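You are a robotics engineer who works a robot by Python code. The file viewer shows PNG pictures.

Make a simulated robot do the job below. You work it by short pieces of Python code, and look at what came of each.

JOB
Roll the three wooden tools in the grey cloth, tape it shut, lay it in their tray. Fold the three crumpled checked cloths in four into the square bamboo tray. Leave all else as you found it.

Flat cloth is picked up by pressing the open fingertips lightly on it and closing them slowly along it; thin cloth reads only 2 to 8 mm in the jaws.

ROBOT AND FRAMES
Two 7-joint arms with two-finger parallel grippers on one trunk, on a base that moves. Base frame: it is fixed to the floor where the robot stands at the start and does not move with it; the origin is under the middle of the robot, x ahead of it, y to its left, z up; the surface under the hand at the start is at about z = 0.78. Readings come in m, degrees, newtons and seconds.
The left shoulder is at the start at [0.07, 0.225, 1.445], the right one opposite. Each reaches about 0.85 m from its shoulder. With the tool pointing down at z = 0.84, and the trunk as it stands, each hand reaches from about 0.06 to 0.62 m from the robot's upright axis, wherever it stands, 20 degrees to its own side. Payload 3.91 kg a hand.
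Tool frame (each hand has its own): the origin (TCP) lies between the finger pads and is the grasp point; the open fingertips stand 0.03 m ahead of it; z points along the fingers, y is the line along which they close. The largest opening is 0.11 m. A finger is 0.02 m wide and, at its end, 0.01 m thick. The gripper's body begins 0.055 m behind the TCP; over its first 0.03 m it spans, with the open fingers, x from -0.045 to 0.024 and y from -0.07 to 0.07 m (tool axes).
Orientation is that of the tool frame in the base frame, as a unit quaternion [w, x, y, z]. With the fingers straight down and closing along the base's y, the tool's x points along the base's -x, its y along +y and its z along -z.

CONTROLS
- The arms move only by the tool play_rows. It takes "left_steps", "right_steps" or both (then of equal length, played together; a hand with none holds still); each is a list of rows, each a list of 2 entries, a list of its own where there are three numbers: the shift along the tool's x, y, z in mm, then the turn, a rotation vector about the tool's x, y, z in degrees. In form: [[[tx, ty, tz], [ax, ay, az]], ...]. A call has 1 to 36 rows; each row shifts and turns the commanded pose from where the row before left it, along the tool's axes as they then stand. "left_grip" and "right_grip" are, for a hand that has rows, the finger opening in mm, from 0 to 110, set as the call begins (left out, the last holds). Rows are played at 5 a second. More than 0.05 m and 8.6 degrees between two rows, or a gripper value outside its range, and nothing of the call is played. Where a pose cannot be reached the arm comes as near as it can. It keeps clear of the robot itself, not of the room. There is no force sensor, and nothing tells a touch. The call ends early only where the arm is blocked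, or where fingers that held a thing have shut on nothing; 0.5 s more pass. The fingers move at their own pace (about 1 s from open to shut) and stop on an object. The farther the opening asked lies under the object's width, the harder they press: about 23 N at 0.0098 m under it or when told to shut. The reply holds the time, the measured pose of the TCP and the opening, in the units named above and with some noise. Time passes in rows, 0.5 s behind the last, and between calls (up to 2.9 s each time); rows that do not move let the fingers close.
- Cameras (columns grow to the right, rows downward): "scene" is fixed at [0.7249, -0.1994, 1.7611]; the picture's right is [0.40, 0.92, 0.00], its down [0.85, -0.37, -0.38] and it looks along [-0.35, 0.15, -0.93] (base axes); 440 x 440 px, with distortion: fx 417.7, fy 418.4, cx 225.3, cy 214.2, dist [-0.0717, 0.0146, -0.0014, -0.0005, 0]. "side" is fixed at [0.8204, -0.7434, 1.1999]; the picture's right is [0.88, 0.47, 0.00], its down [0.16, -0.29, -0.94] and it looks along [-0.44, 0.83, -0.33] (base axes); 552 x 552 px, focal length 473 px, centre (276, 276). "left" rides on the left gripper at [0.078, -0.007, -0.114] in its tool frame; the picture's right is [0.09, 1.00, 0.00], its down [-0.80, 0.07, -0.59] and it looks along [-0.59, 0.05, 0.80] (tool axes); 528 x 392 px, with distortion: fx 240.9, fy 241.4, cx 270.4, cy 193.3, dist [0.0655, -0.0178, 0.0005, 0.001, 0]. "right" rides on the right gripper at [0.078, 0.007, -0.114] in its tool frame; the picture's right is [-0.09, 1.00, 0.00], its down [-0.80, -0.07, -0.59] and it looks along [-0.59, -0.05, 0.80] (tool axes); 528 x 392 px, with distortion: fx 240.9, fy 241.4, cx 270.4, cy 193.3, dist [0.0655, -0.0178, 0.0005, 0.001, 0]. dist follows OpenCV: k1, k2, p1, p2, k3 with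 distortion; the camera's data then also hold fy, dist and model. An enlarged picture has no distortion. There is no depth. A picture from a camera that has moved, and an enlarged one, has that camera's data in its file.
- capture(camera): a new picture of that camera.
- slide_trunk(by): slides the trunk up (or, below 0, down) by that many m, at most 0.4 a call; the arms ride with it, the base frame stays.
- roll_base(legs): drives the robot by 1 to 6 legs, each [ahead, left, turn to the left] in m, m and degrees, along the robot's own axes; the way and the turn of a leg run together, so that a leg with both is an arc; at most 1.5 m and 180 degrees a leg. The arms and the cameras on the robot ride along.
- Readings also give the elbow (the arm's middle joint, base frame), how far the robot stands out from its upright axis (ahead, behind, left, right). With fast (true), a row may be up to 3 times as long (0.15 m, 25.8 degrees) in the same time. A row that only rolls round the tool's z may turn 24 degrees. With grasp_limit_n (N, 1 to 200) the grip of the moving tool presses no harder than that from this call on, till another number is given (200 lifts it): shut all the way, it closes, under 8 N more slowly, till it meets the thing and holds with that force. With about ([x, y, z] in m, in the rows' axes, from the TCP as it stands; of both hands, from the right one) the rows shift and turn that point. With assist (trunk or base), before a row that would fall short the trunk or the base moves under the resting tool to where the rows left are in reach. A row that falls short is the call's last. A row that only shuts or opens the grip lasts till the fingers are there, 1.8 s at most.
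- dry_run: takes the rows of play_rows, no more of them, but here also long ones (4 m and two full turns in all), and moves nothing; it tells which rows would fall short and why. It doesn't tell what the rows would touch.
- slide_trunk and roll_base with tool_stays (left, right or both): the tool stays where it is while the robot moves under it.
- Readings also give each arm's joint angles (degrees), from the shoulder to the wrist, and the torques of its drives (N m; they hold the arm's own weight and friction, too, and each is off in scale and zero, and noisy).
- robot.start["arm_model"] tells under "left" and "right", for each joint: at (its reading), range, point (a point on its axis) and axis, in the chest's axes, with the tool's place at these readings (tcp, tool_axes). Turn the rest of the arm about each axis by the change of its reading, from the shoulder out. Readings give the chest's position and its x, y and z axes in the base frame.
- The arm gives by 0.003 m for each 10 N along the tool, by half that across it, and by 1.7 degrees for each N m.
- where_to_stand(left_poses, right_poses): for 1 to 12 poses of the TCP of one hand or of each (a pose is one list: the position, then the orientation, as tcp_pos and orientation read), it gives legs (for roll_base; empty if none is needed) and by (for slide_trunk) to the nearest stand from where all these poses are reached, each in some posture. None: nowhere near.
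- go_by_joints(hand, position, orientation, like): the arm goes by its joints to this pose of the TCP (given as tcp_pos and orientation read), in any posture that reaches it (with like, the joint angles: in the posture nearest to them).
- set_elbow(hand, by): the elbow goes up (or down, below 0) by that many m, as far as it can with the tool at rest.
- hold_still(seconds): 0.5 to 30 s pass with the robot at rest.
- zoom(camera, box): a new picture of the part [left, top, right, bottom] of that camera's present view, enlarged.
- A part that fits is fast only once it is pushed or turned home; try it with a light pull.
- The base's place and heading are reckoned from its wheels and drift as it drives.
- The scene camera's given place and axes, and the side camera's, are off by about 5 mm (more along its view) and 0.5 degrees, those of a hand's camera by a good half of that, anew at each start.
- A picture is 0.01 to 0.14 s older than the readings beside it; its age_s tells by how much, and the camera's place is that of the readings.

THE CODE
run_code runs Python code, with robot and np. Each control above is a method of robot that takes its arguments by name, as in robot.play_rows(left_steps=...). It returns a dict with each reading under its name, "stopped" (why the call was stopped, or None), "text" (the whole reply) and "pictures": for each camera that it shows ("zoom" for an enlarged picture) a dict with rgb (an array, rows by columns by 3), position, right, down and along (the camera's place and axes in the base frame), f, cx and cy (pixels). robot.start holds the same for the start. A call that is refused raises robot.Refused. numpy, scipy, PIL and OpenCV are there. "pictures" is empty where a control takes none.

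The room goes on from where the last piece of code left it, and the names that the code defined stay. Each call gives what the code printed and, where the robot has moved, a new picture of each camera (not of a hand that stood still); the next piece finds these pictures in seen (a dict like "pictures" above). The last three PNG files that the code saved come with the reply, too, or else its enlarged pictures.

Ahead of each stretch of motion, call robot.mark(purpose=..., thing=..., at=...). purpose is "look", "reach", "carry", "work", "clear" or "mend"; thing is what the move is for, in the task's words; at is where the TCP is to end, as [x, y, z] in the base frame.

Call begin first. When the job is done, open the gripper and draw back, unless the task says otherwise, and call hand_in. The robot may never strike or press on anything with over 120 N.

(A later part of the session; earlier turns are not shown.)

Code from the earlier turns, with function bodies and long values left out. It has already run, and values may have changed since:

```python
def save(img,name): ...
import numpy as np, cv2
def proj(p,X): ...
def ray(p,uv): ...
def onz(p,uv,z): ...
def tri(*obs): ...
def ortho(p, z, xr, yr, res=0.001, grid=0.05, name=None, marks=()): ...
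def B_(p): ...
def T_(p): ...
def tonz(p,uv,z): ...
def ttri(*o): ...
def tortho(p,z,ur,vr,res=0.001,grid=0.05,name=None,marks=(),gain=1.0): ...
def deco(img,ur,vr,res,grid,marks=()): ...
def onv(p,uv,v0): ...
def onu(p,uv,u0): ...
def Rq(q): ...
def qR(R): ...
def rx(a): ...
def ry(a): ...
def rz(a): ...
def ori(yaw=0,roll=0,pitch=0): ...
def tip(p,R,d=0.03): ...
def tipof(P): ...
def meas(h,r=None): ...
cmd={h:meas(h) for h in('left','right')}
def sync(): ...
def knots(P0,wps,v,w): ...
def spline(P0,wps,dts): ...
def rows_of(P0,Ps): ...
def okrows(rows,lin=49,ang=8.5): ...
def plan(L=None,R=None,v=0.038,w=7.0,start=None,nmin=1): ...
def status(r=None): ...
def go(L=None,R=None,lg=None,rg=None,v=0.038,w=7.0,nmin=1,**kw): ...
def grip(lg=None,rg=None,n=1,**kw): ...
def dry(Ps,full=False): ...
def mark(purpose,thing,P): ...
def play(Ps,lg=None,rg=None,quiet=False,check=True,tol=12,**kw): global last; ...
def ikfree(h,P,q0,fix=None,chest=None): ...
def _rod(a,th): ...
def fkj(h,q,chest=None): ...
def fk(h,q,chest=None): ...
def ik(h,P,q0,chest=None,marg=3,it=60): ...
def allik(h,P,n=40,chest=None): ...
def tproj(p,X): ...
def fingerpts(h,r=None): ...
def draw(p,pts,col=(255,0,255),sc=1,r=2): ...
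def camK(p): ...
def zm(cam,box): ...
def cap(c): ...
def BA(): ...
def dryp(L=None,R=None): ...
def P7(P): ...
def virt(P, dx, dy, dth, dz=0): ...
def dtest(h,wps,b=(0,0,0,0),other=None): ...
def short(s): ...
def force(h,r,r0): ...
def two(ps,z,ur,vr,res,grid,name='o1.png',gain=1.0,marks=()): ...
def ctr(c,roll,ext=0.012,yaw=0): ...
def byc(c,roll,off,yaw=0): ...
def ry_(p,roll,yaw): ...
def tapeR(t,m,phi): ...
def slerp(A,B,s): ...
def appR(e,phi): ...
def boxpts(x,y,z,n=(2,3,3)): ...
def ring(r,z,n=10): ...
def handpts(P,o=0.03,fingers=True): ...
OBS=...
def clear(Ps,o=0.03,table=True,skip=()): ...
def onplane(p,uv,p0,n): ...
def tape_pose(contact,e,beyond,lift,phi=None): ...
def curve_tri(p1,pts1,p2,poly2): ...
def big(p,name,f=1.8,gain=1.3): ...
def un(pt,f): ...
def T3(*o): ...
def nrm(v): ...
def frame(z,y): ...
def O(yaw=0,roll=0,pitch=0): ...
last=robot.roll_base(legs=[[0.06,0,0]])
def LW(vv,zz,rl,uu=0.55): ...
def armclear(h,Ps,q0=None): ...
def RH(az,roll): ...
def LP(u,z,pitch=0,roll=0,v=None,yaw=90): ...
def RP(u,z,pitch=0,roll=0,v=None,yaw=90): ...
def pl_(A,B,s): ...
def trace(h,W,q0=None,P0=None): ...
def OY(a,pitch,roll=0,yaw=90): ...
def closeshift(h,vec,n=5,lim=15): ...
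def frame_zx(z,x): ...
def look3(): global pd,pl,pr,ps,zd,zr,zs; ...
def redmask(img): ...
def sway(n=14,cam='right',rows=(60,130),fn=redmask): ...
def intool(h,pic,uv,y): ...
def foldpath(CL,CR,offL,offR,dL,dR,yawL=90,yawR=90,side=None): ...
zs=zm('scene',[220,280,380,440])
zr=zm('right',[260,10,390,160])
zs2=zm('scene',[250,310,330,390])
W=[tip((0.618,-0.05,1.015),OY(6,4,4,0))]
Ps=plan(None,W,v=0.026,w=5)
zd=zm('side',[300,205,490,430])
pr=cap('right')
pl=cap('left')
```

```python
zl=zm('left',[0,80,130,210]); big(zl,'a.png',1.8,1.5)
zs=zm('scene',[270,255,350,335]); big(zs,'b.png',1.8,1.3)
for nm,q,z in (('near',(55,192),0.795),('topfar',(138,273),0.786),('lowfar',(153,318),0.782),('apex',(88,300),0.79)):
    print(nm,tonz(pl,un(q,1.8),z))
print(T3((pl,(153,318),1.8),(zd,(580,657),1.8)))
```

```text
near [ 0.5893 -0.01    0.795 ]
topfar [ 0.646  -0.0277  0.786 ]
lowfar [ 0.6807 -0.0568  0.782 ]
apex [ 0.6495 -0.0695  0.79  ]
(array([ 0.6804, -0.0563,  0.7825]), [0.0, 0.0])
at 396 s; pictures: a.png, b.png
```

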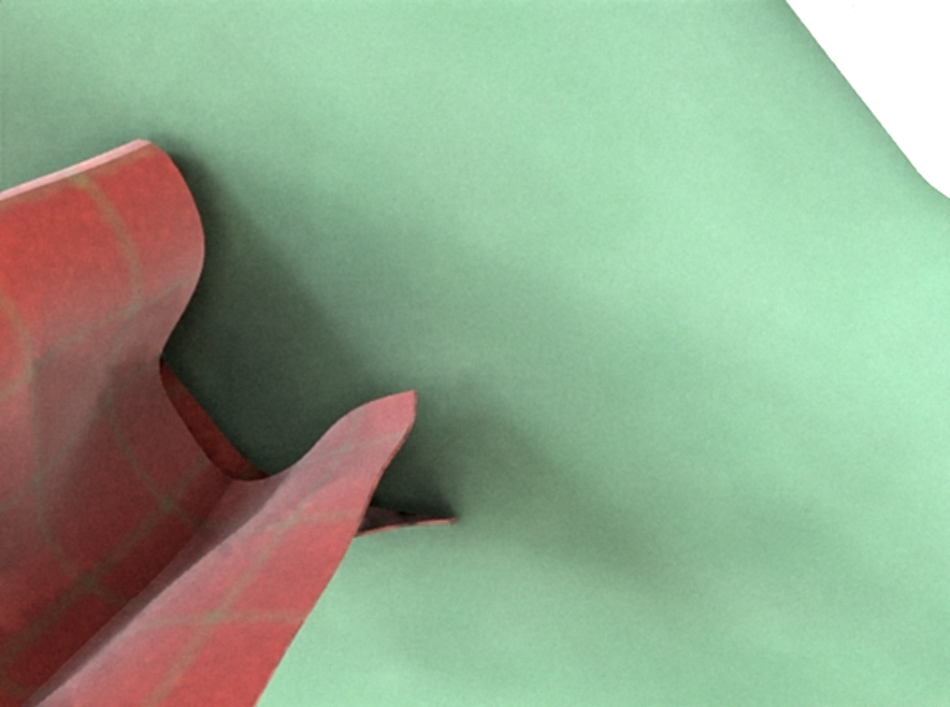

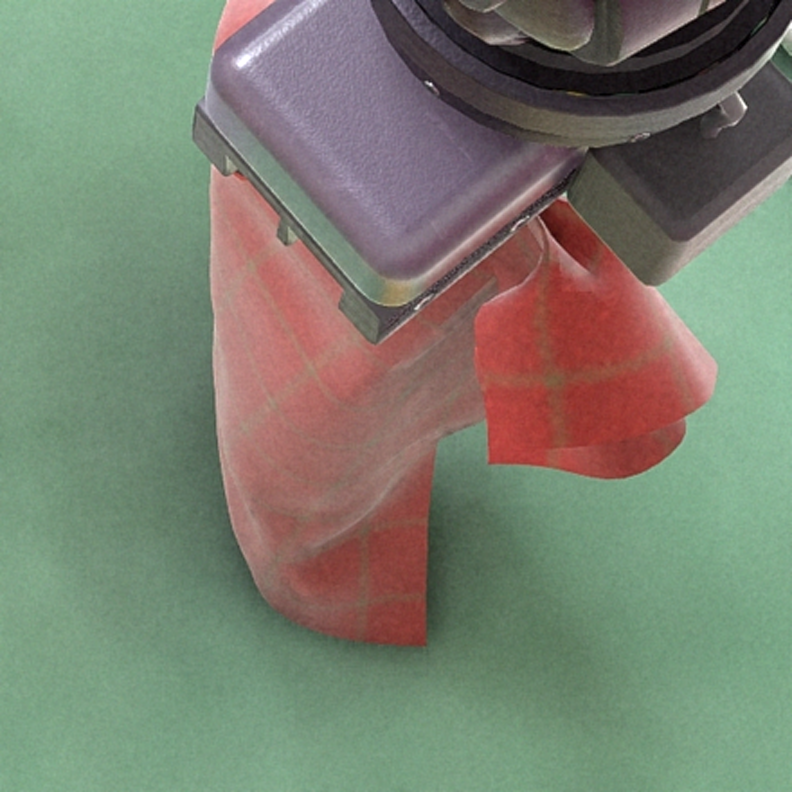

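```python
W=[tip((0.648,-0.115,0.985),OY(8,6,4,0)),tip((0.682,-0.19,0.925),OY(8,8,4,0))]
Ps=plan(None,W,v=0.024); clear(Ps,0.003); print(len(Ps['right']))
mark('mend','red checked cloth',W[-1])
play(Ps)
zl=zm('left',[0,60,170,260]); big(zl,'a.png',1.8,1.5)
pr=cap('right'); big(pr,'b.png',1.8,1.2)
zs=zm('scene',[240,250,370,380]); big(zs,'c.png',1.8,1.3)
```

```text
clear mm {'right': {'bodyz': 221}}
9
  left tip [0.6454 0.2039 0.9042] err mm [ 0.5 -1.1 -0.7] deg [-0.1  0.2  0.1] open 19.8 elb [0.38 0.36 1.32] q [  89   62 -116  101  -54  -12  101]
  right tip [ 0.6818 -0.1902  0.925 ] err mm [-0.1 -0.2 -0. ] deg [-0.1  0.   0.3] open 3.0 elb [ 0.51 -0.43  1.35] q [  96   21 -121   89  -54    1  150]
  t 398.0 chest [0.1757, -0.0931, 1.335] stopped None
at 399 s; pictures: scene, right, side, a.png, b.png, c.png
```

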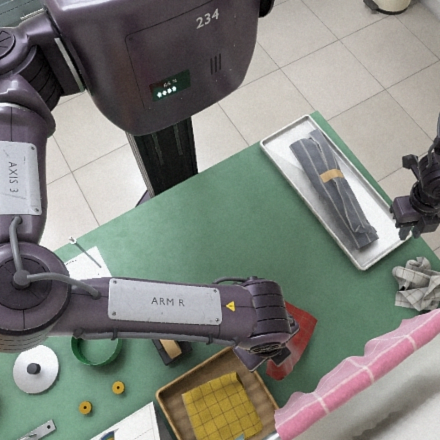

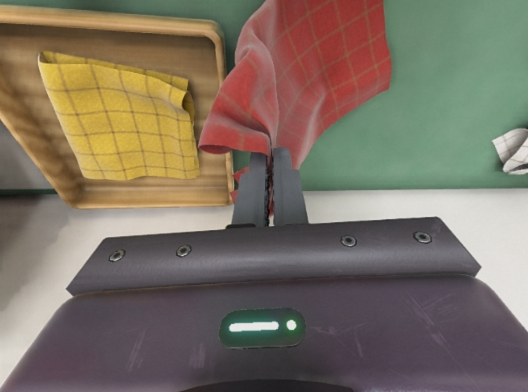

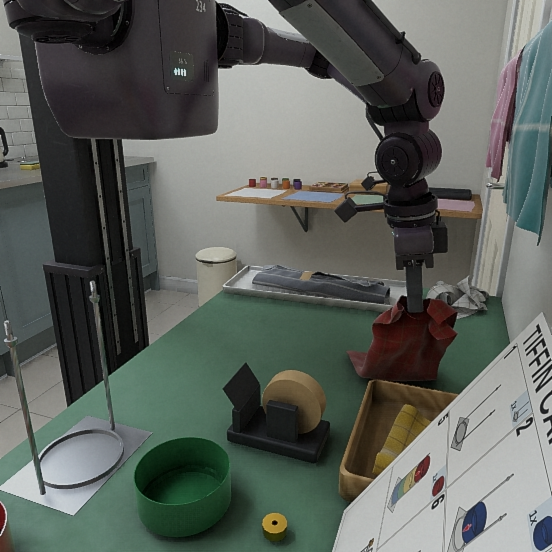

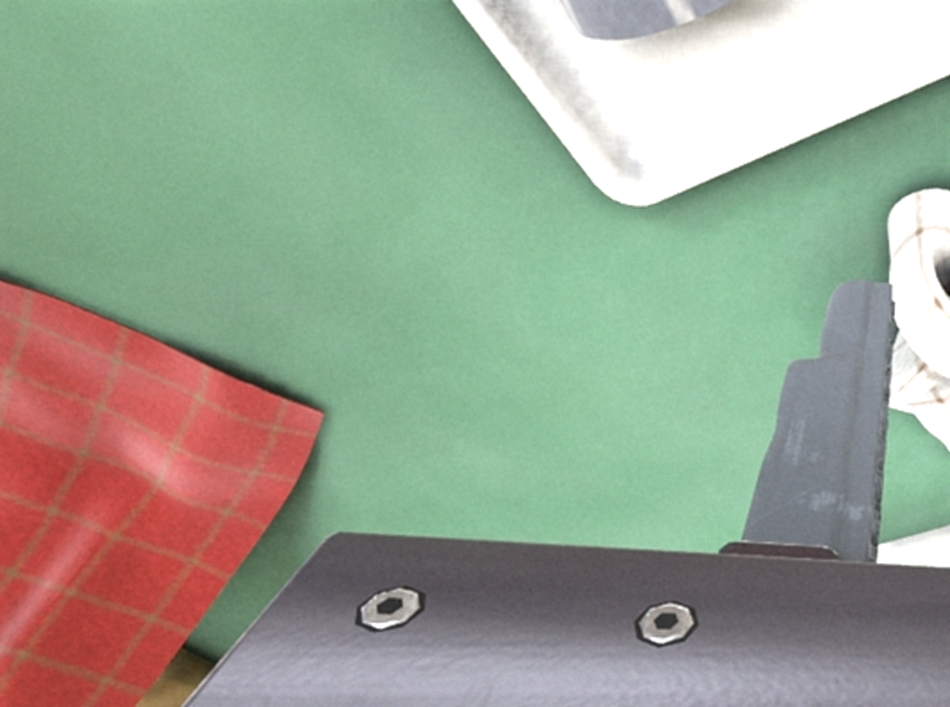

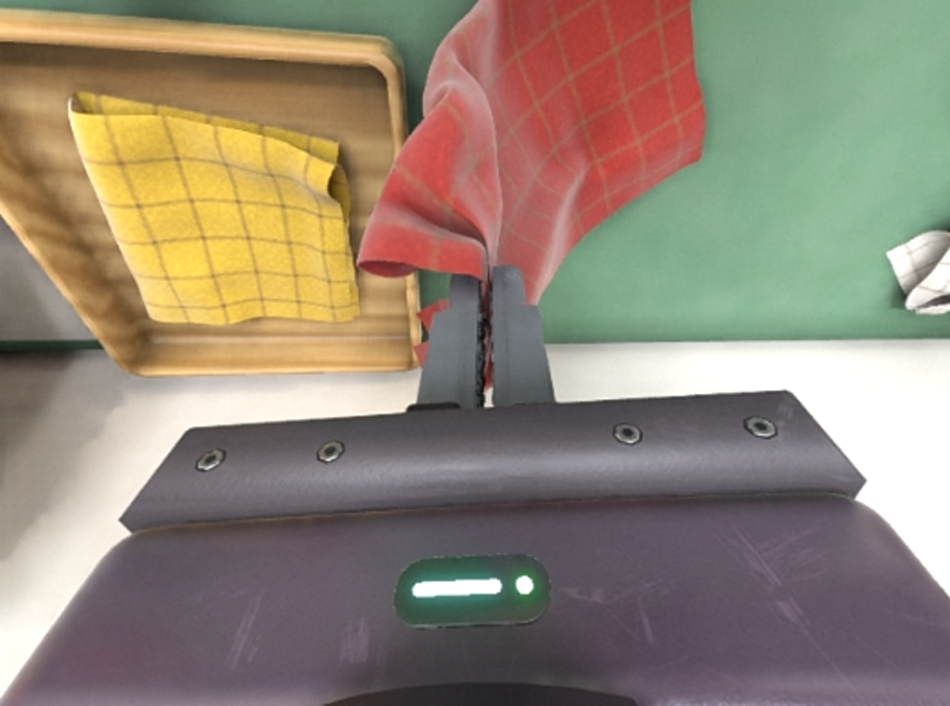

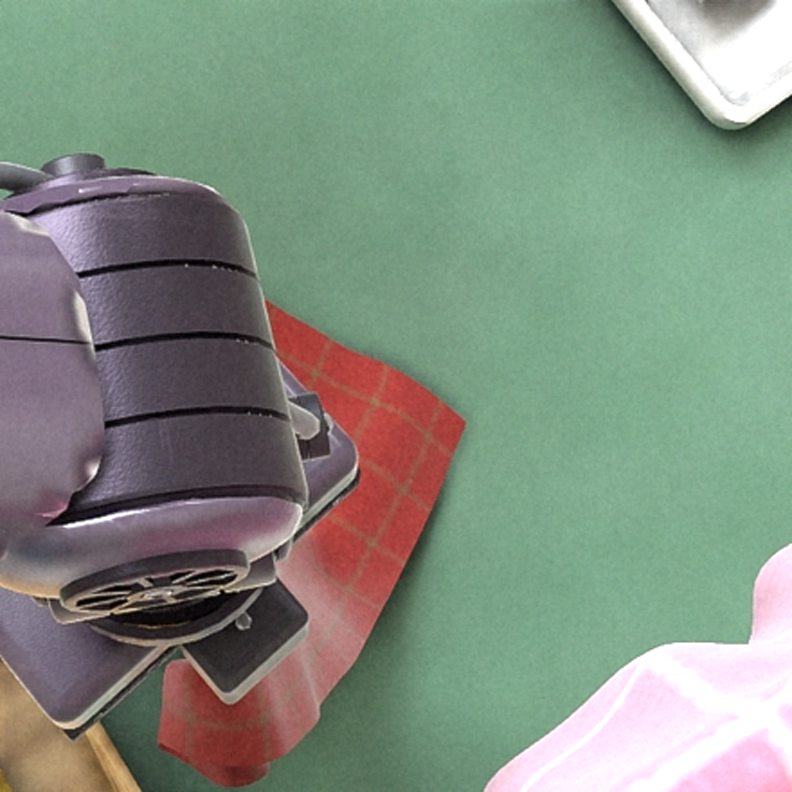

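```python
zd=zm('side',[335,285,475,400]); big(zd,'a.png',1.8,1.7)
two([pr,zs],0.784,(0.52,0.76),(-0.24,-0.02),0.0005,0.02,'b.png',1.2)
W=[tip((0.722,-0.178,0.936),O(3,3,12)),tip((0.748,-0.205,0.932),O(-4,2,17)),tip((0.748,-0.285,0.925),O(-5,0,17))]
Ps=plan(None,W,v=0.022); clear(Ps,0.003); print(len(Ps['right'])); armclear('right',Ps['right']); print(dtest('right',W))
```

```text
clear mm {'right': {'towels': 14, 'bodyz': 218}}
9
right forearm clear mm {'towels': 11} q end [  96.   28. -125.   84.  -49.   -6.  152.] 0.1
ok
at 399 s; pictures: scene, side, a.png, b.png
```

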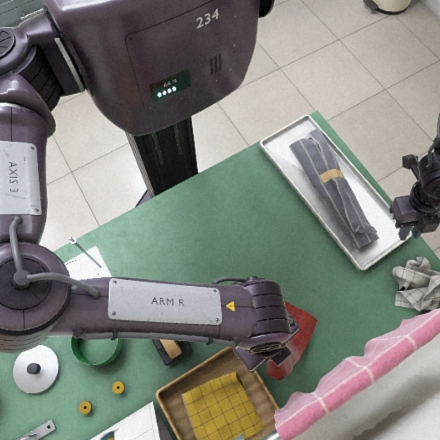

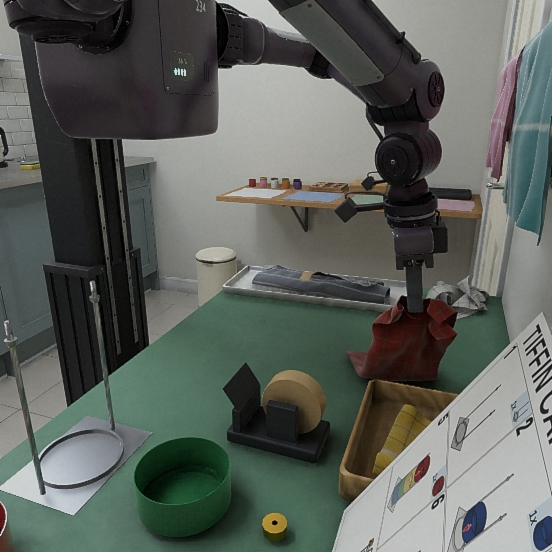

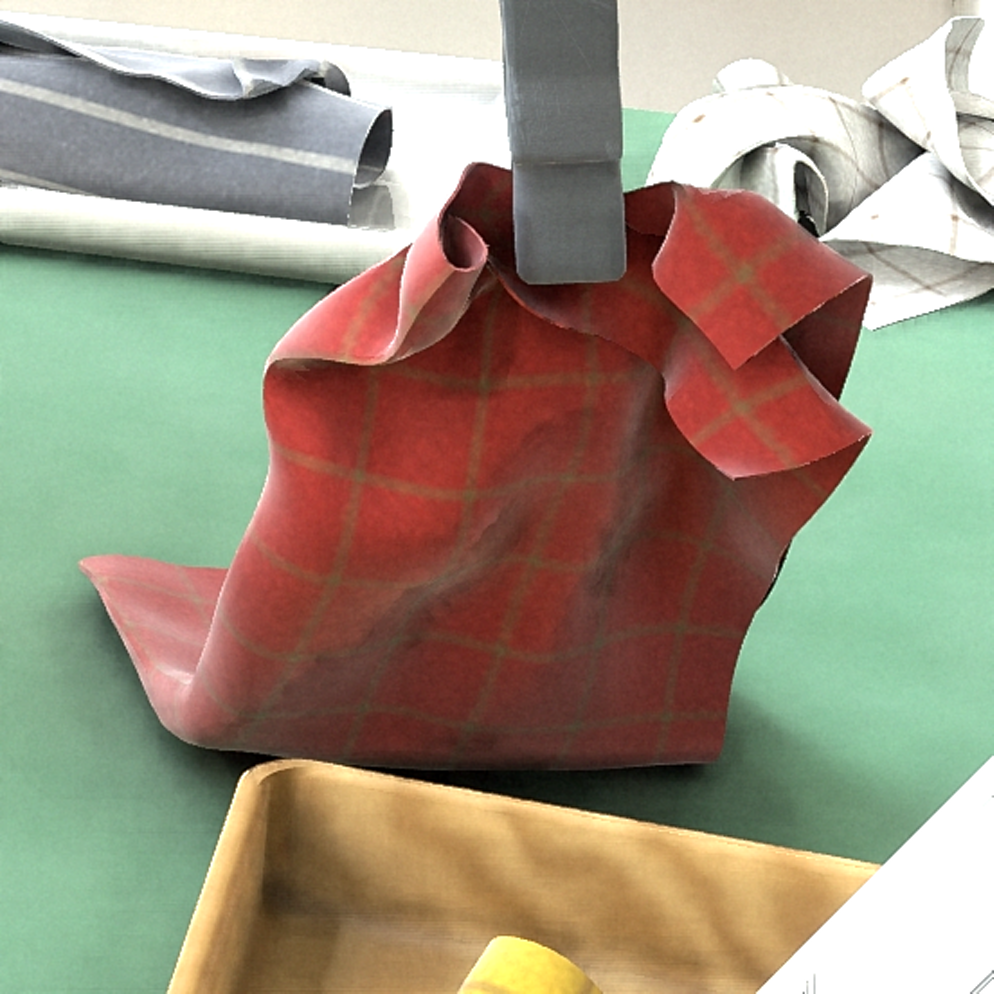

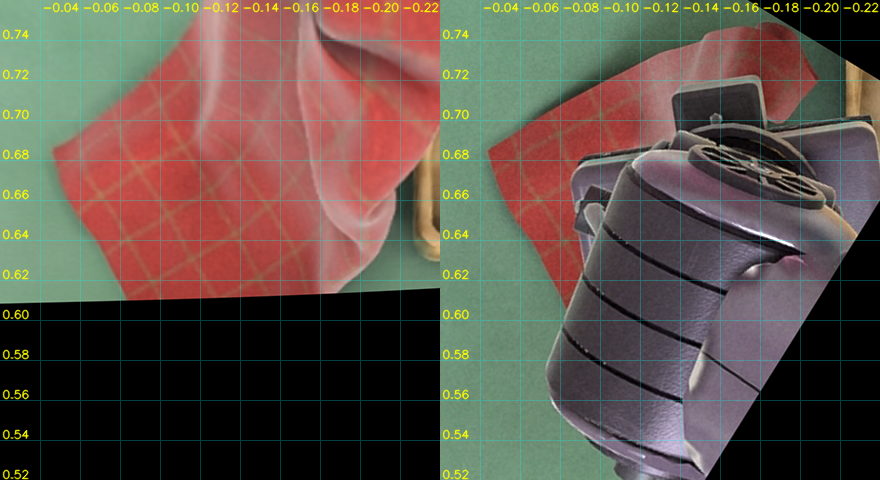

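```python
W=[tip((0.725,-0.168,0.943),O(2,2,13)),tip((0.752,-0.19,0.945),O(-5,0,18)),tip((0.753,-0.262,0.938),O(-7,0,18))]
Ps=plan(None,W,v=0.022); clear(Ps,0.003); print(len(Ps['right'])); armclear('right',Ps['right'])
mark('carry','red checked cloth',tip((0.735,-0.385,0.93),O(0,-5,12)))
play(Ps)
zd=zm('side',[345,265,515,430]); big(zd,'a.png',1.8,1.7)
pr=cap('right'); big(pr,'b.png',1.8,1.2)
zs=zm('scene',[210,280,360,430]); 
two([pr,zs],0.784,(0.58,0.84),(-0.30,-0.06),0.0005,0.02,'c.png',1.2)
```

```text
clear mm {'right': {'towels': 10, 'bodyz': 226}}
9
right forearm clear mm {'towels': 10} q end [  97.   25. -123.   83.  -51.   -6.  156.] 0.1
  left tip [0.6453 0.2036 0.9041] err mm [ 0.3 -1.3 -0.8] deg [-0.1  0.1  0.1] open 19.8 elb [0.38 0.36 1.32] q [  88   62 -116  100  -53  -13  101]
  right tip [ 0.7528 -0.263   0.9381] err mm [-0.2 -1.   0.1] deg [ 0.1 -0.1 -0.1] open 3.0 elb [ 0.5  -0.47  1.34] q [  92   29 -115   84  -55  -11  152]
  t 401.0 chest [0.1756, -0.0936, 1.3372] stopped None
at 401 s; pictures: scene, right, side, a.png, b.png, c.png
```

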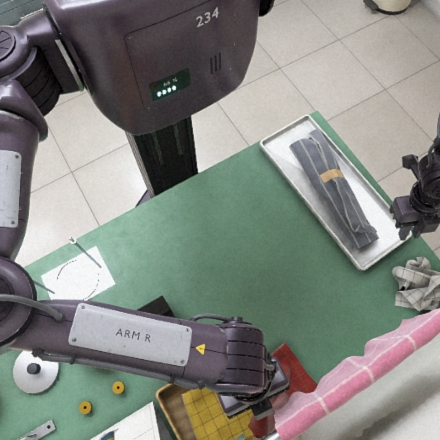

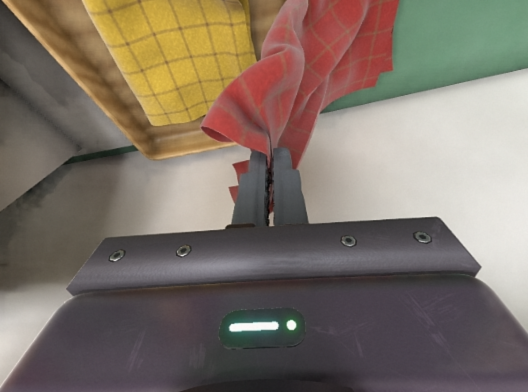

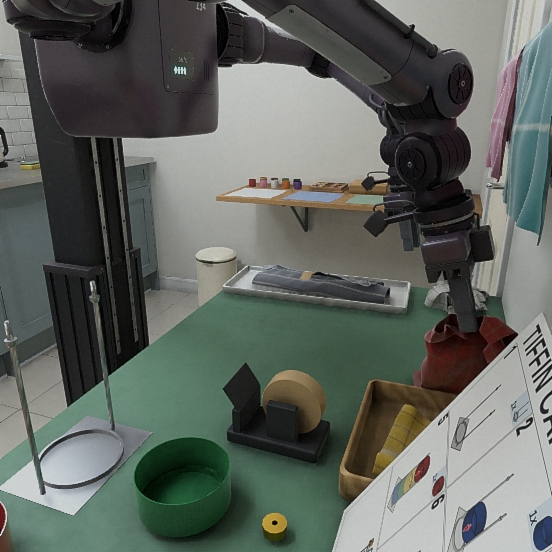

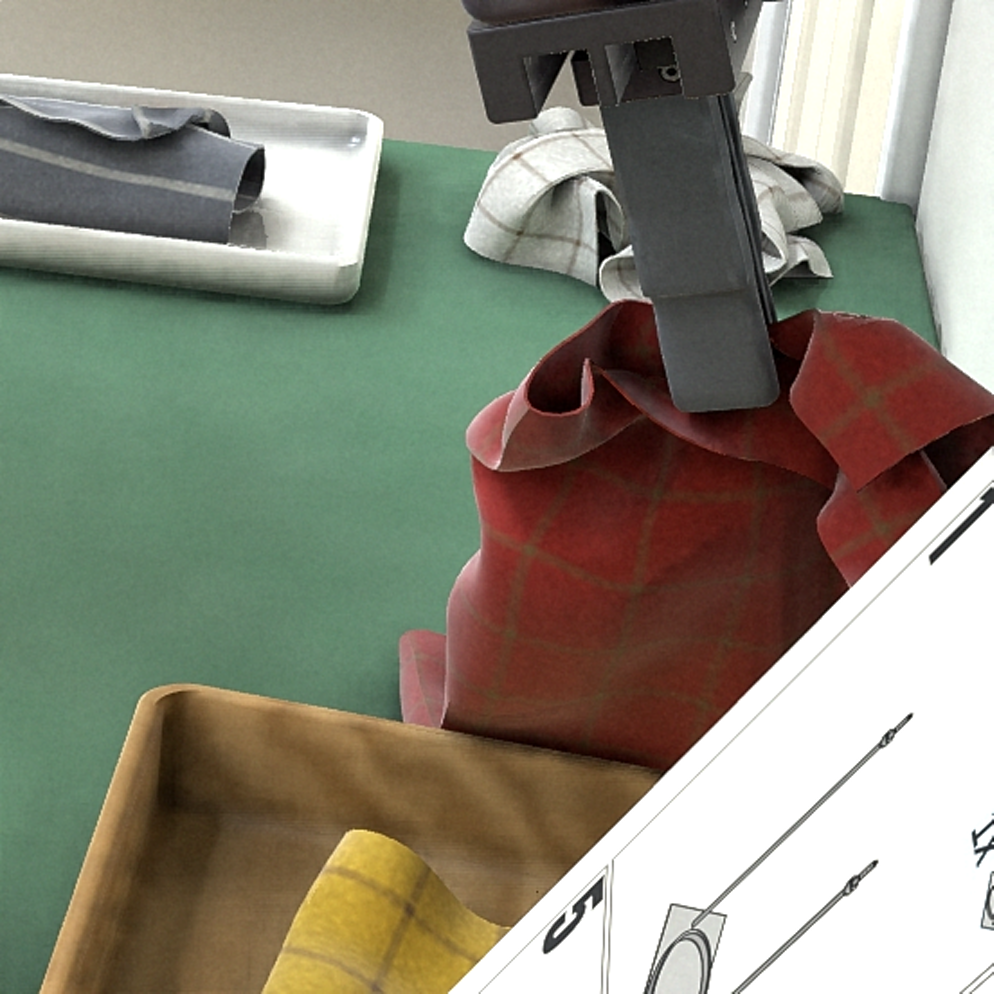

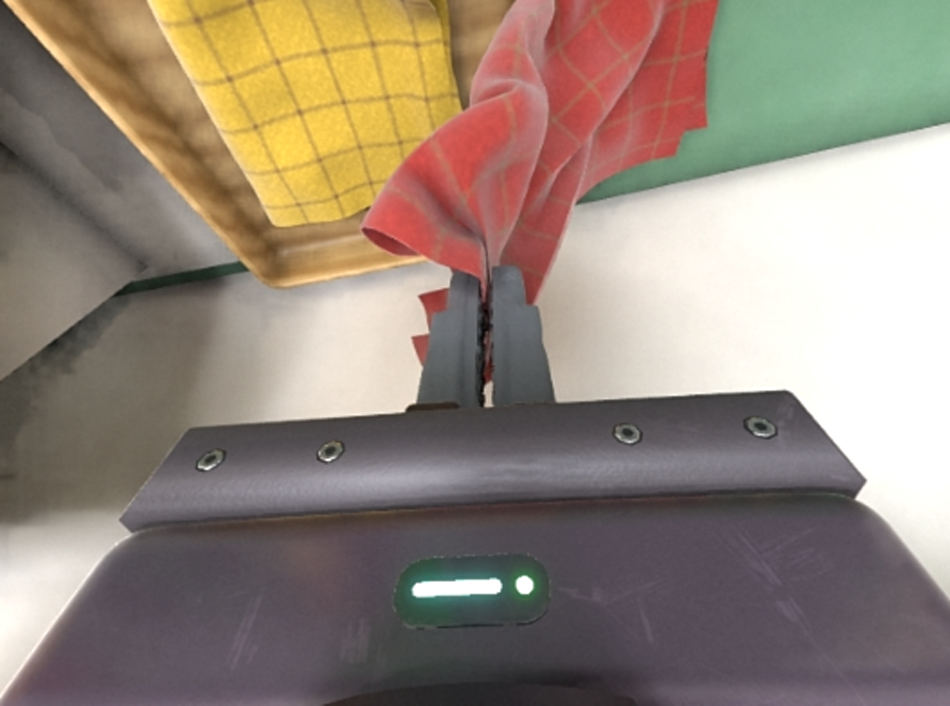

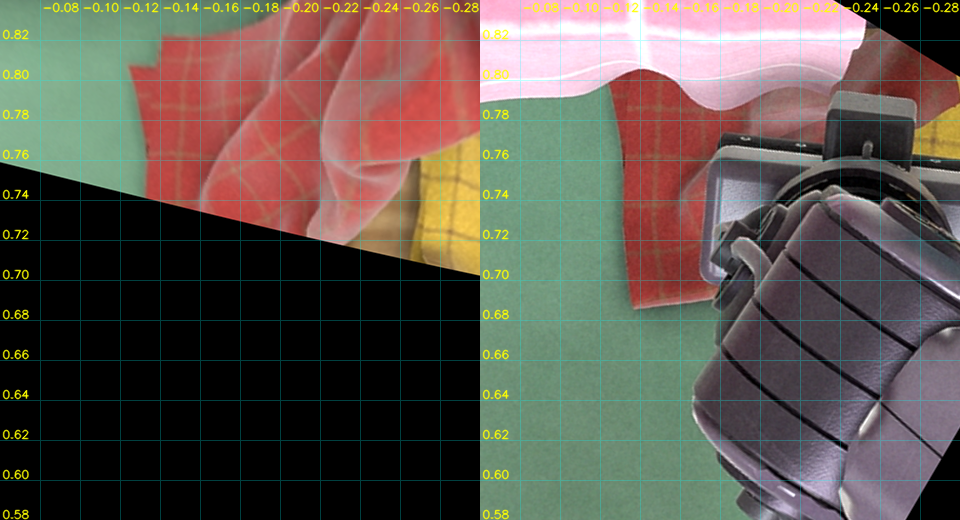

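```python
W=[tip((0.735,-0.33,0.928),O(-3,-2,15)),tip((0.724,-0.385,0.92),O(0,-6,11))]
Ps=plan(None,W,v=0.02); clear(Ps,0.003); print(len(Ps['right'])); armclear('right',Ps['right'])
play(Ps)
zd=zm('side',[330,300,500,470]); big(zd,'a.png',1.8,1.7)
pr=cap('right'); big(pr,'b.png',1.8,1.2)
zs=zm('scene',[160,310,300,440]); big(zs,'c.png',1.8,1.2)
```

```text
clear mm {'right': {'towels': 13, 'poster4': 37, 'poster5': 36, 'bodyz': 211}}
8
right forearm clear mm {'towels': 11} q end [  94.   38. -123.   83.  -57.   -5.  136.] 0.1
  left tip [0.6453 0.2035 0.9047] err mm [ 0.4 -1.5 -0.3] deg [-0.1  0.1  0.2] open 19.8 elb [0.38 0.36 1.32] q [  89   62 -116  101  -54  -12  101]
  right tip [ 0.7239 -0.3857  0.9202] err mm [-0.2 -0.8  0.2] deg [ 0.2 -0.1  0.1] open 3.0 elb [ 0.47 -0.52  1.35] q [  96   39 -123   85  -57   -6  136]
  t 403.5 chest [0.1755, -0.0939, 1.3341] stopped None
at 404 s; pictures: scene, right, side, a.png, b.png, c.png
```

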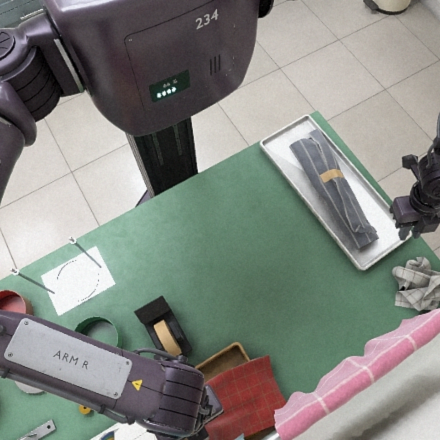

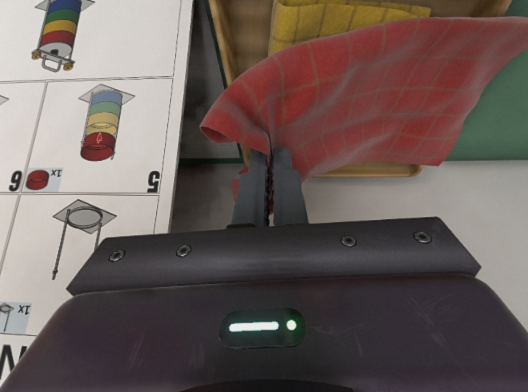

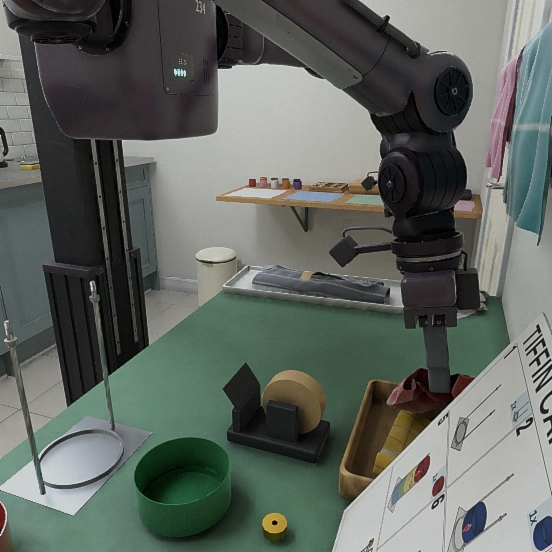

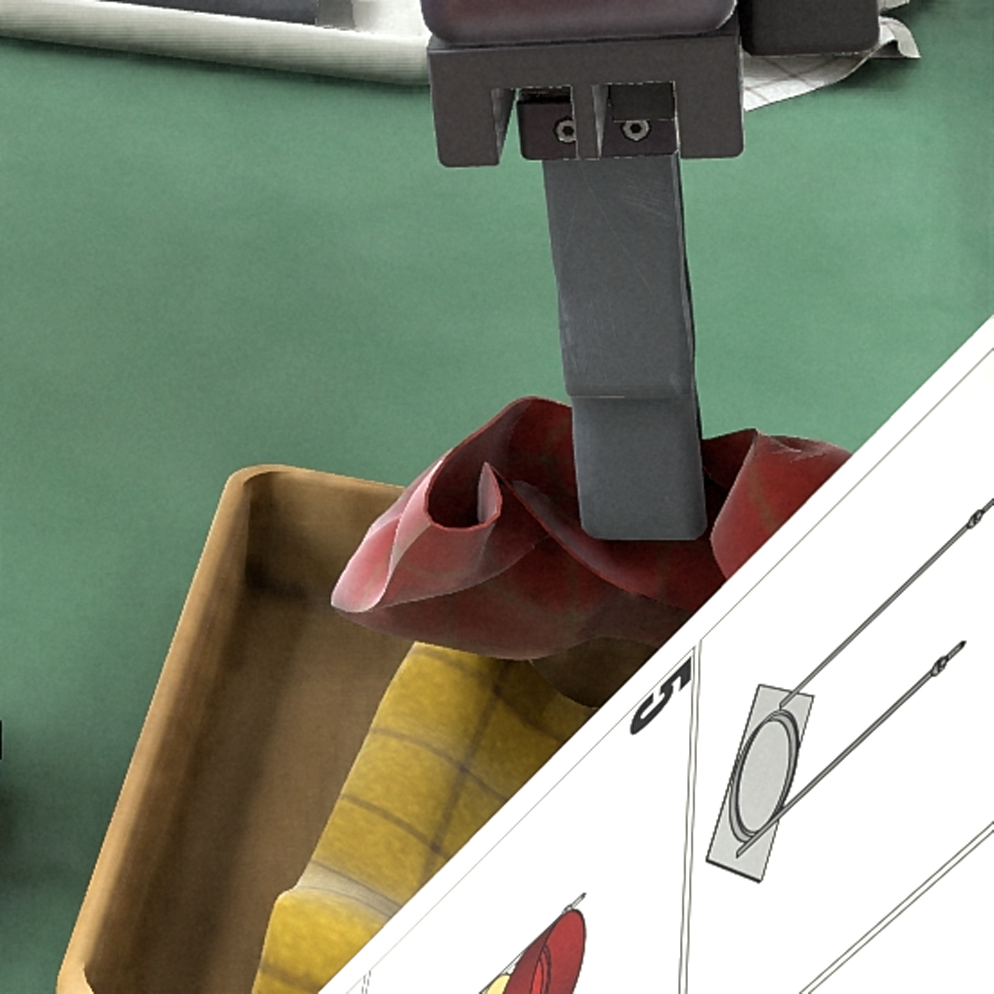

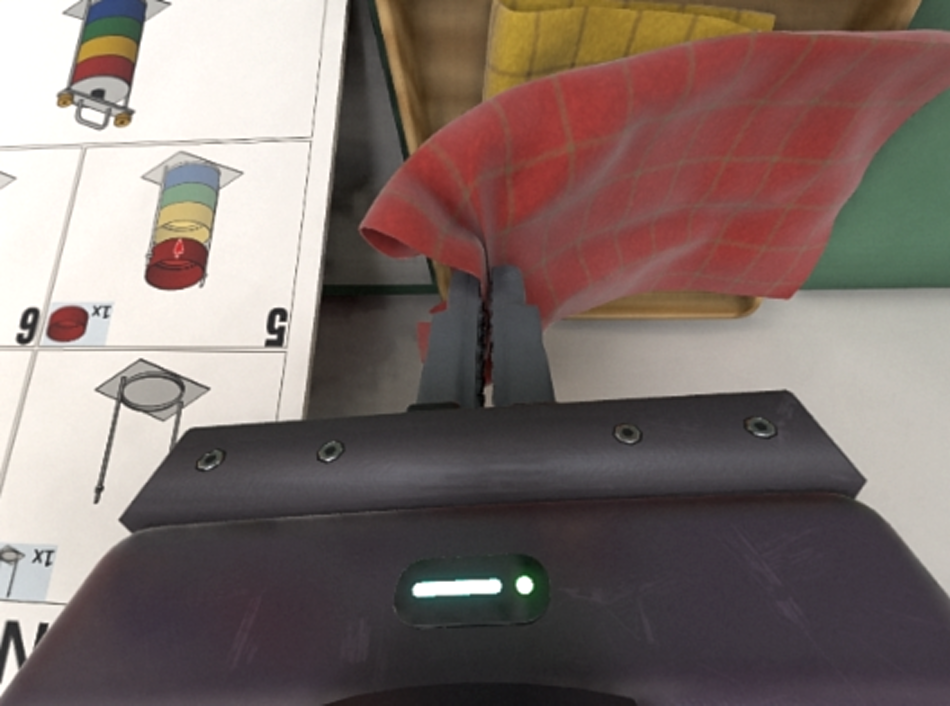

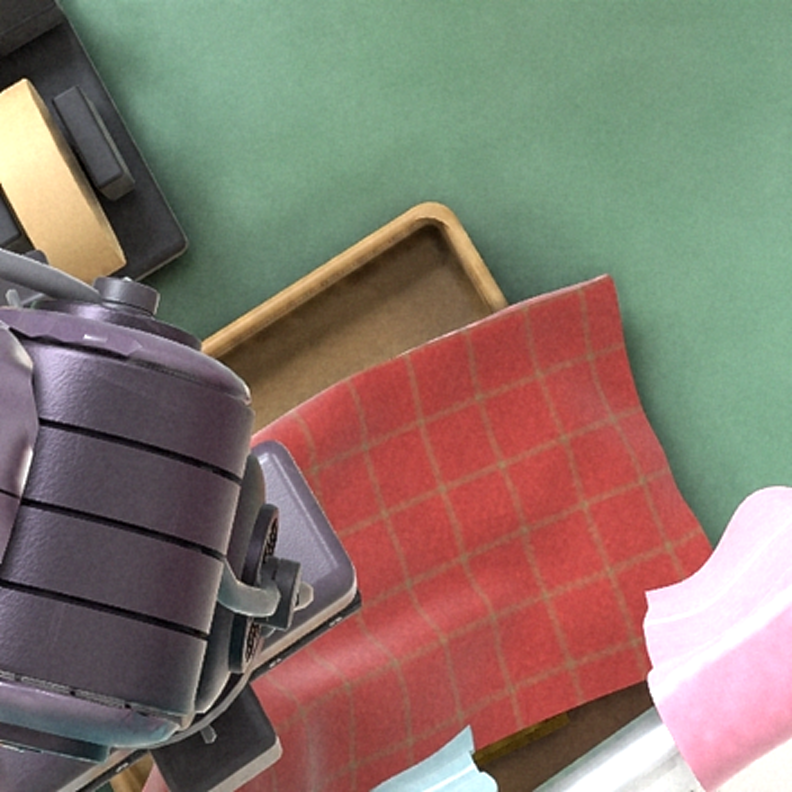

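```python
for q in ((610,276),(658,455),(712,550)): print(tonz(zs,un(q,1.8),0.822))
print(T3((zs,(658,455),1.8),(pr,(860,185),1.8)))
print(tonz(pr,un((790,298),1.8),0.815))
print({k:np.round(v,3).tolist() for k,v in OBS.items() if 'poster' in k})
for v_,z_,r_ in ((-0.415,0.925,-14),(-0.42,0.92,-16)):
    W=[tip((0.716,v_,z_),O(2,r_,11))]; Ps=plan(None,W,v=0.015); clear(Ps,0.003); print(dtest('right',W))
# flange points in tool frame
P=cmd['right']
print(T3((zd,(430,505),1.8),(pr,(362,232),1.8)))
```

```text
[ 0.6897 -0.1865  0.822 ]
[ 0.7522 -0.2063  0.822 ]
[ 0.7895 -0.2074  0.822 ]
(array([ 0.7527, -0.2047,  0.8081]), [0.6, 0.6])
[ 0.8233 -0.211   0.815 ]
{'poster0': [[0.64, 0.845], [-1.0, -0.45], [0.78, 0.82]], 'poster1': [[0.666, 0.845], [-1.0, -0.45], [0.78, 0.86]], 'poster2': [[0.691, 0.845], [-1.0, -0.45], [0.78, 0.9]], 'poster3': [[0.716, 0.845], [-1.0, -0.45], [0.78, 0.94]], 'poster4': [[0.742, 0.845], [-1.0, -0.45], [0.78, 0.98]], 'poster5': [[0.768, 0.845], [-1.0, -0.45], [0.78, 1.02]], 'poster6': [[0.793, 0.845], [-1.0, -0.45], [0.78, 1.06]], 'poster7': [[0.818, 0.845], [-1.0, -0.45], [0.78, 1.1]]}
clear mm {'right': {'towels': 22, 'poster2': 35, 'poster3': 25, 'poster4': 29, 'poster5': 38, 'bodyz': 204}}
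ok
clear mm {'right': {'towels': 21, 'poster2': 28, 'poster3': 20, 'poster4': 25, 'poster5': 37, 'bodyz': 196}}
ok
(array([ 0.6876, -0.4194,  0.935 ]), [0.4, 0.4])
at 404 s; pictures: scene, side
```

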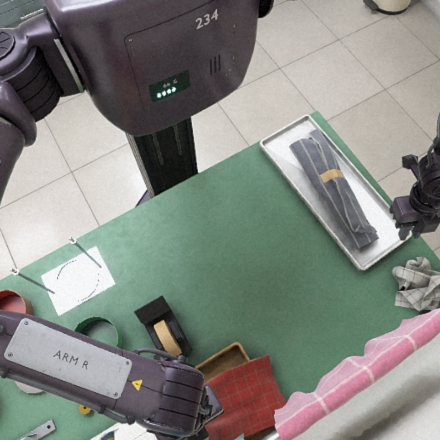

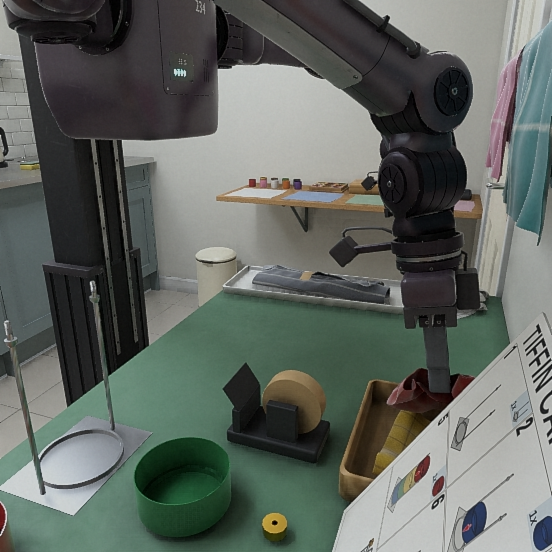

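```python
W=[tip((0.716,-0.417,0.93),O(7,-14,11))]; Ps=plan(None,W,v=0.012,w=4); clear(Ps,0.003); print(len(Ps['right']))
mark('carry','red checked cloth',W[-1])
play(Ps)
pr=cap('right'); big(pr,'b.png',1.8,1.2)
zs=zm('scene',[160,310,300,440]); big(zs,'c.png',1.8,1.2)
```

```text
clear mm {'right': {'towels': 21, 'poster2': 37, 'poster3': 22, 'poster4': 28, 'poster5': 36, 'bodyz': 209}}
4
  left tip [0.6454 0.2033 0.9044] err mm [ 0.4 -1.7 -0.5] deg [-0.1  0.1  0.1] open 19.8 elb [0.38 0.36 1.32] q [  89   62 -116  101  -54  -12  101]
  right tip [ 0.7158 -0.4176  0.9301] err mm [-0.2 -0.6  0.1] deg [ 0.1 -0.   0. ] open 3.0 elb [ 0.47 -0.52  1.35] q [  96   39 -123   86  -64  -11  129]
  t 405.4 chest [0.1757, -0.094, 1.3355] stopped None
at 406 s; pictures: scene, right, side, b.png, c.png
```

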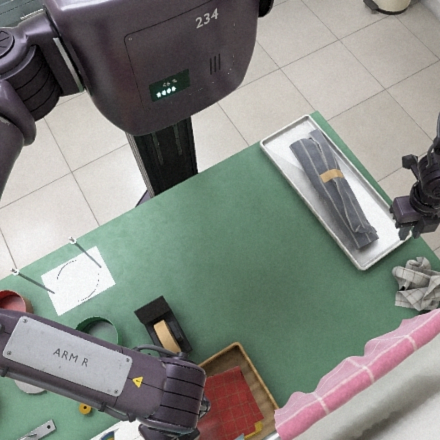

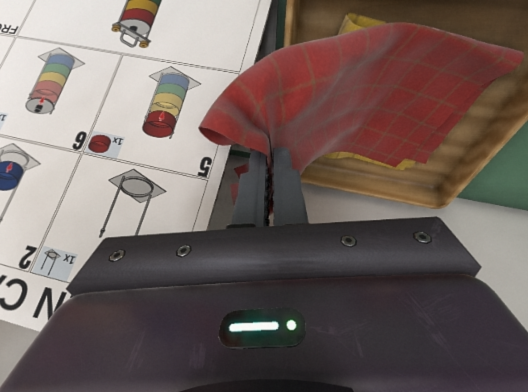

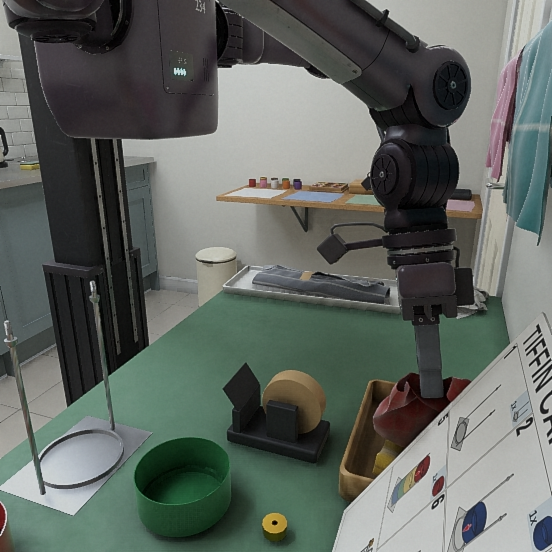

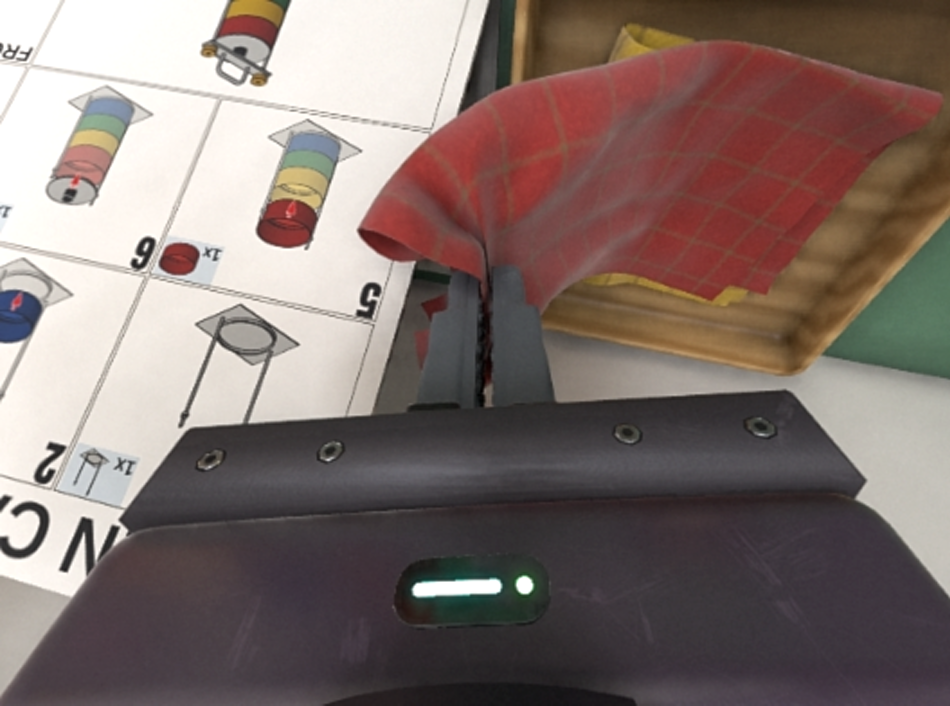

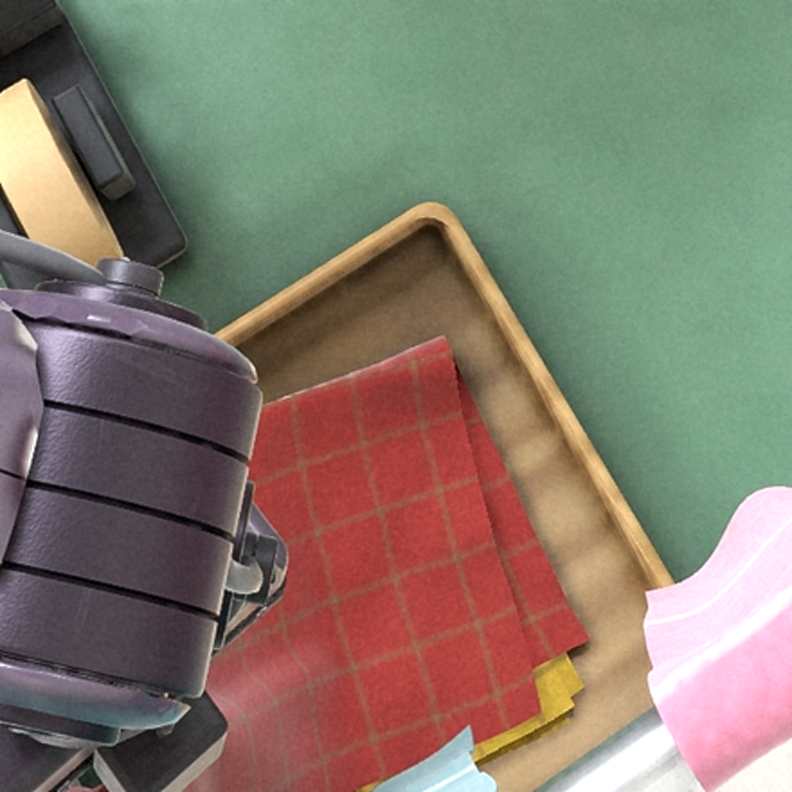

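```python
print('near',T3((zs,(445,337),1.8),(pr,(942,97),1.8)))
print('lowfar',T3((zs,(588,642),1.8),(pr,(768,293),1.8)))
print('topfar',T3((zs,(541,712),1.8),(pr,(712,301),1.8)))
zr=zm('right',[250,0,528,210])
two([zr,zs],0.797,(0.63,0.84),(-0.42,-0.22),0.0004,0.02,'a.png',1.3)
zd=zm('side',[330,340,480,490]); big(zd,'b.png',1.8,1.7)
```

```text
near (array([ 0.6759, -0.252 ,  0.7985]), [0.9, 0.9])
lowfar (array([ 0.7947, -0.2623,  0.7896]), [0.0, 0.0])
topfar (array([ 0.8054, -0.2912,  0.7929]), [1.1, 1.1])
at 406 s; pictures: a.png, b.png
```

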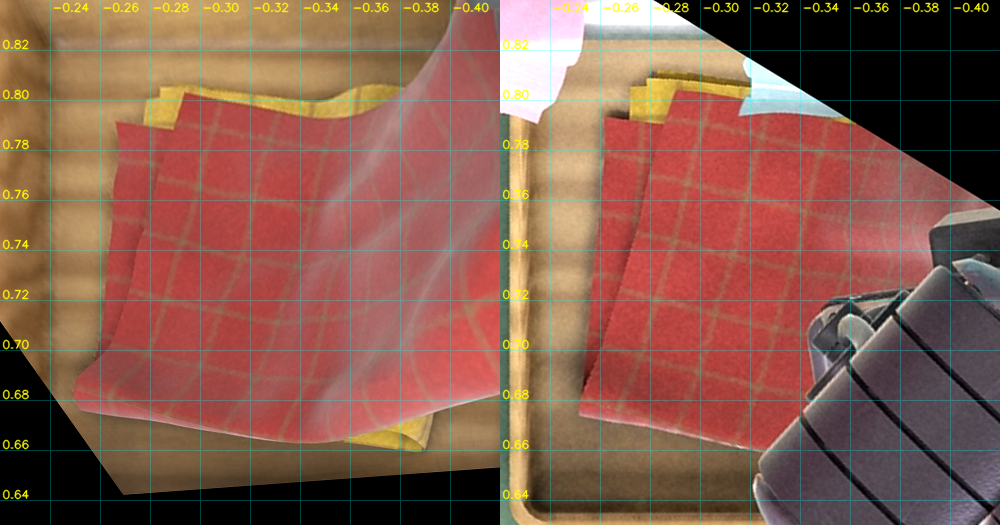

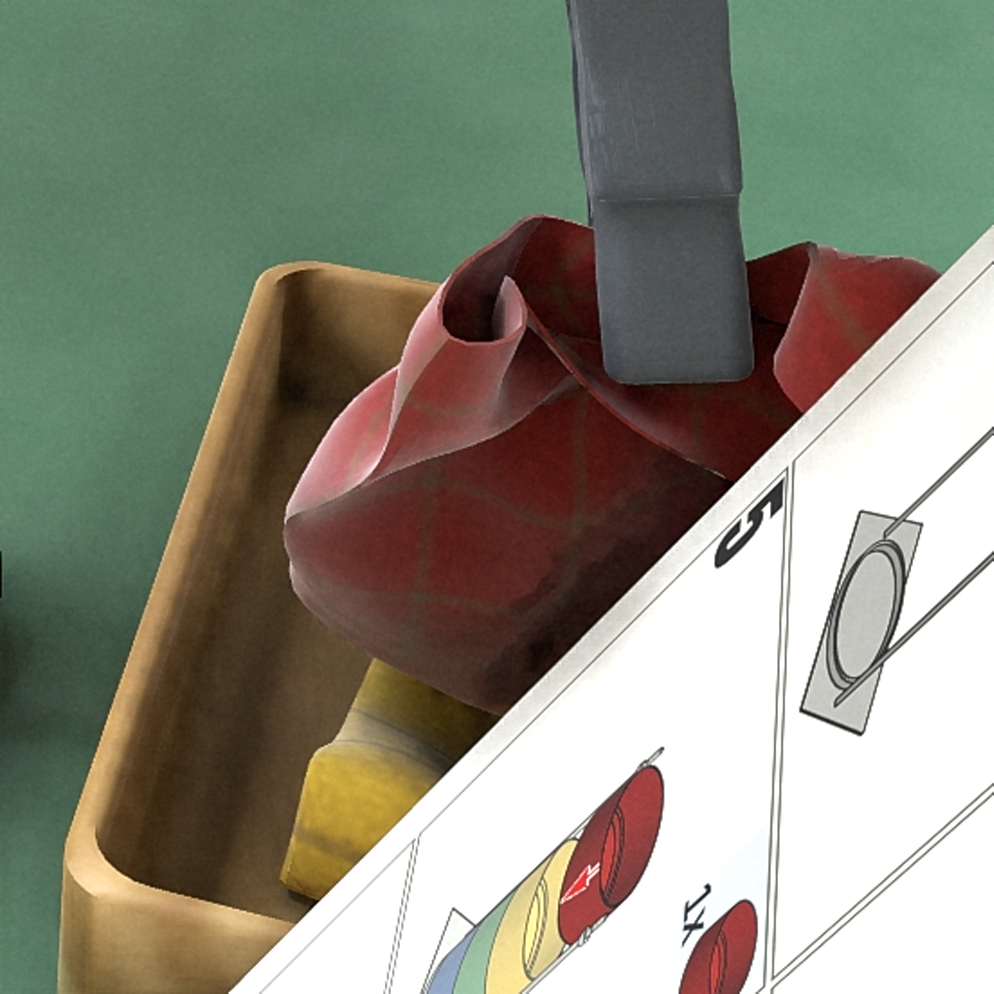

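```python
qL=np.array(last['left_joint angles'])
for p in ((0.775,-0.30,0.797),(0.755,-0.295,0.797)):
  for lean,az in ((25,135),(35,135),(45,135),(55,135),(45,160),(45,110)):
    zz=np.array([-np.sin(np.radians(lean))*np.cos(np.radians(az)),-np.sin(np.radians(lean))*np.sin(np.radians(az)),-np.cos(np.radians(lean))])
    R=frame_zx(zz,np.array([np.cos(np.radians(az)),np.sin(np.radians(az)),1.0]))
    q=qL.copy()
    for s in np.linspace(0,1,8)[1:]: q,e=ik('left',pl_(cmd['left'],tip(p,R),s),q)
    print(p,lean,az,np.round(q),round(e,1))
```

```text
(0.775, -0.3, 0.797) 25 135 [ 50. -20. -41.  14. -24. -37.  23.] 47.7
(0.775, -0.3, 0.797) 35 135 [ 47. -20. -51.  17. -19. -23.  26.] 7.9
(0.775, -0.3, 0.797) 45 135 [ 45. -20. -32.  20. -17. -45.  11.] 47.4
(0.775, -0.3, 0.797) 55 135 [ 32. -20. -22.  25. -11.  -8. 169.] 0.0
(0.775, -0.3, 0.797) 45 160 [  47.  -20. -144.   24.   22.  -45.  127.] 41.9
(0.775, -0.3, 0.797) 45 110 [  68.  -20. -144.   25.  -16.   20.   93.] 37.5
(0.755, -0.295, 0.797) 25 135 [ 50. -20. -52.  17. -28. -33.  33.] 19.8
(0.755, -0.295, 0.797) 35 135 [  60.  -18. -114.   25.  -23.   -3.   93.] 0.0
(0.755, -0.295, 0.797) 45 135 [ 43. -20. -36.  24. -17. -45.  13.] 25.6
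(0.755, -0.295, 0.797) 55 135 [ 24. -17. -24.  37. -11. -13. 169.] 0.1
(0.755, -0.295, 0.797) 45 160 [  46.  -20. -144.   25.   24.  -48.  124.] 32.4
(0.755, -0.295, 0.797) 45 110 [  69.  -20. -144.   28.  -17.   20.   93.] 25.4
at 406 s; pictures: none, as the robot has not moved
```

```python
W=[tip((0.722,-0.375,0.958),O(3,-10,12)),tip((0.728,-0.332,0.981),O(-2,-6,13))]; Ps=plan(None,W,v=0.024,w=5); clear(Ps,0.003); print(len(Ps['right'])); armclear('right',Ps['right'])
mark('work','red checked cloth',W[-1])
play(Ps)
pr=cap('right'); big(pr,'b.png',1.8,1.2)
zs=zm('scene',[160,310,300,440])
zr=zm('right',[200,0,480,210])
two([zr,zs],0.797,(0.63,0.84),(-0.42,-0.22),0.0004,0.02,'a.png',1.3)
zd=zm('side',[330,280,510,480]); big(zd,'c.png',1.8,1.7)
```

```text
clear mm {'right': {'towels': 2, 'poster3': 31, 'poster4': 35, 'bodyz': 217}}
6
right forearm clear mm {'towels': 16} q end [  98.   35. -115.   88.  -67.   -7.  144.] 0.1
  left tip [0.6453 0.2037 0.9042] err mm [ 0.4 -1.3 -0.7] deg [-0.1  0.2  0.1] open 19.8 elb [0.38 0.36 1.32] q [  89   62 -116  101  -54  -12  101]
  right tip [ 0.7279 -0.3319  0.9812] err mm [-0.   0.1  0.2] deg [0.  0.1 0.1] open 3.0 elb [ 0.48 -0.5   1.36] q [  98   36 -115   89  -67   -7  144]
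  t 407.1 chest [0.1756, -0.0934, 1.3354] stopped None
at 408 s; pictures: scene, right, side, b.png, a.png, c.png
```

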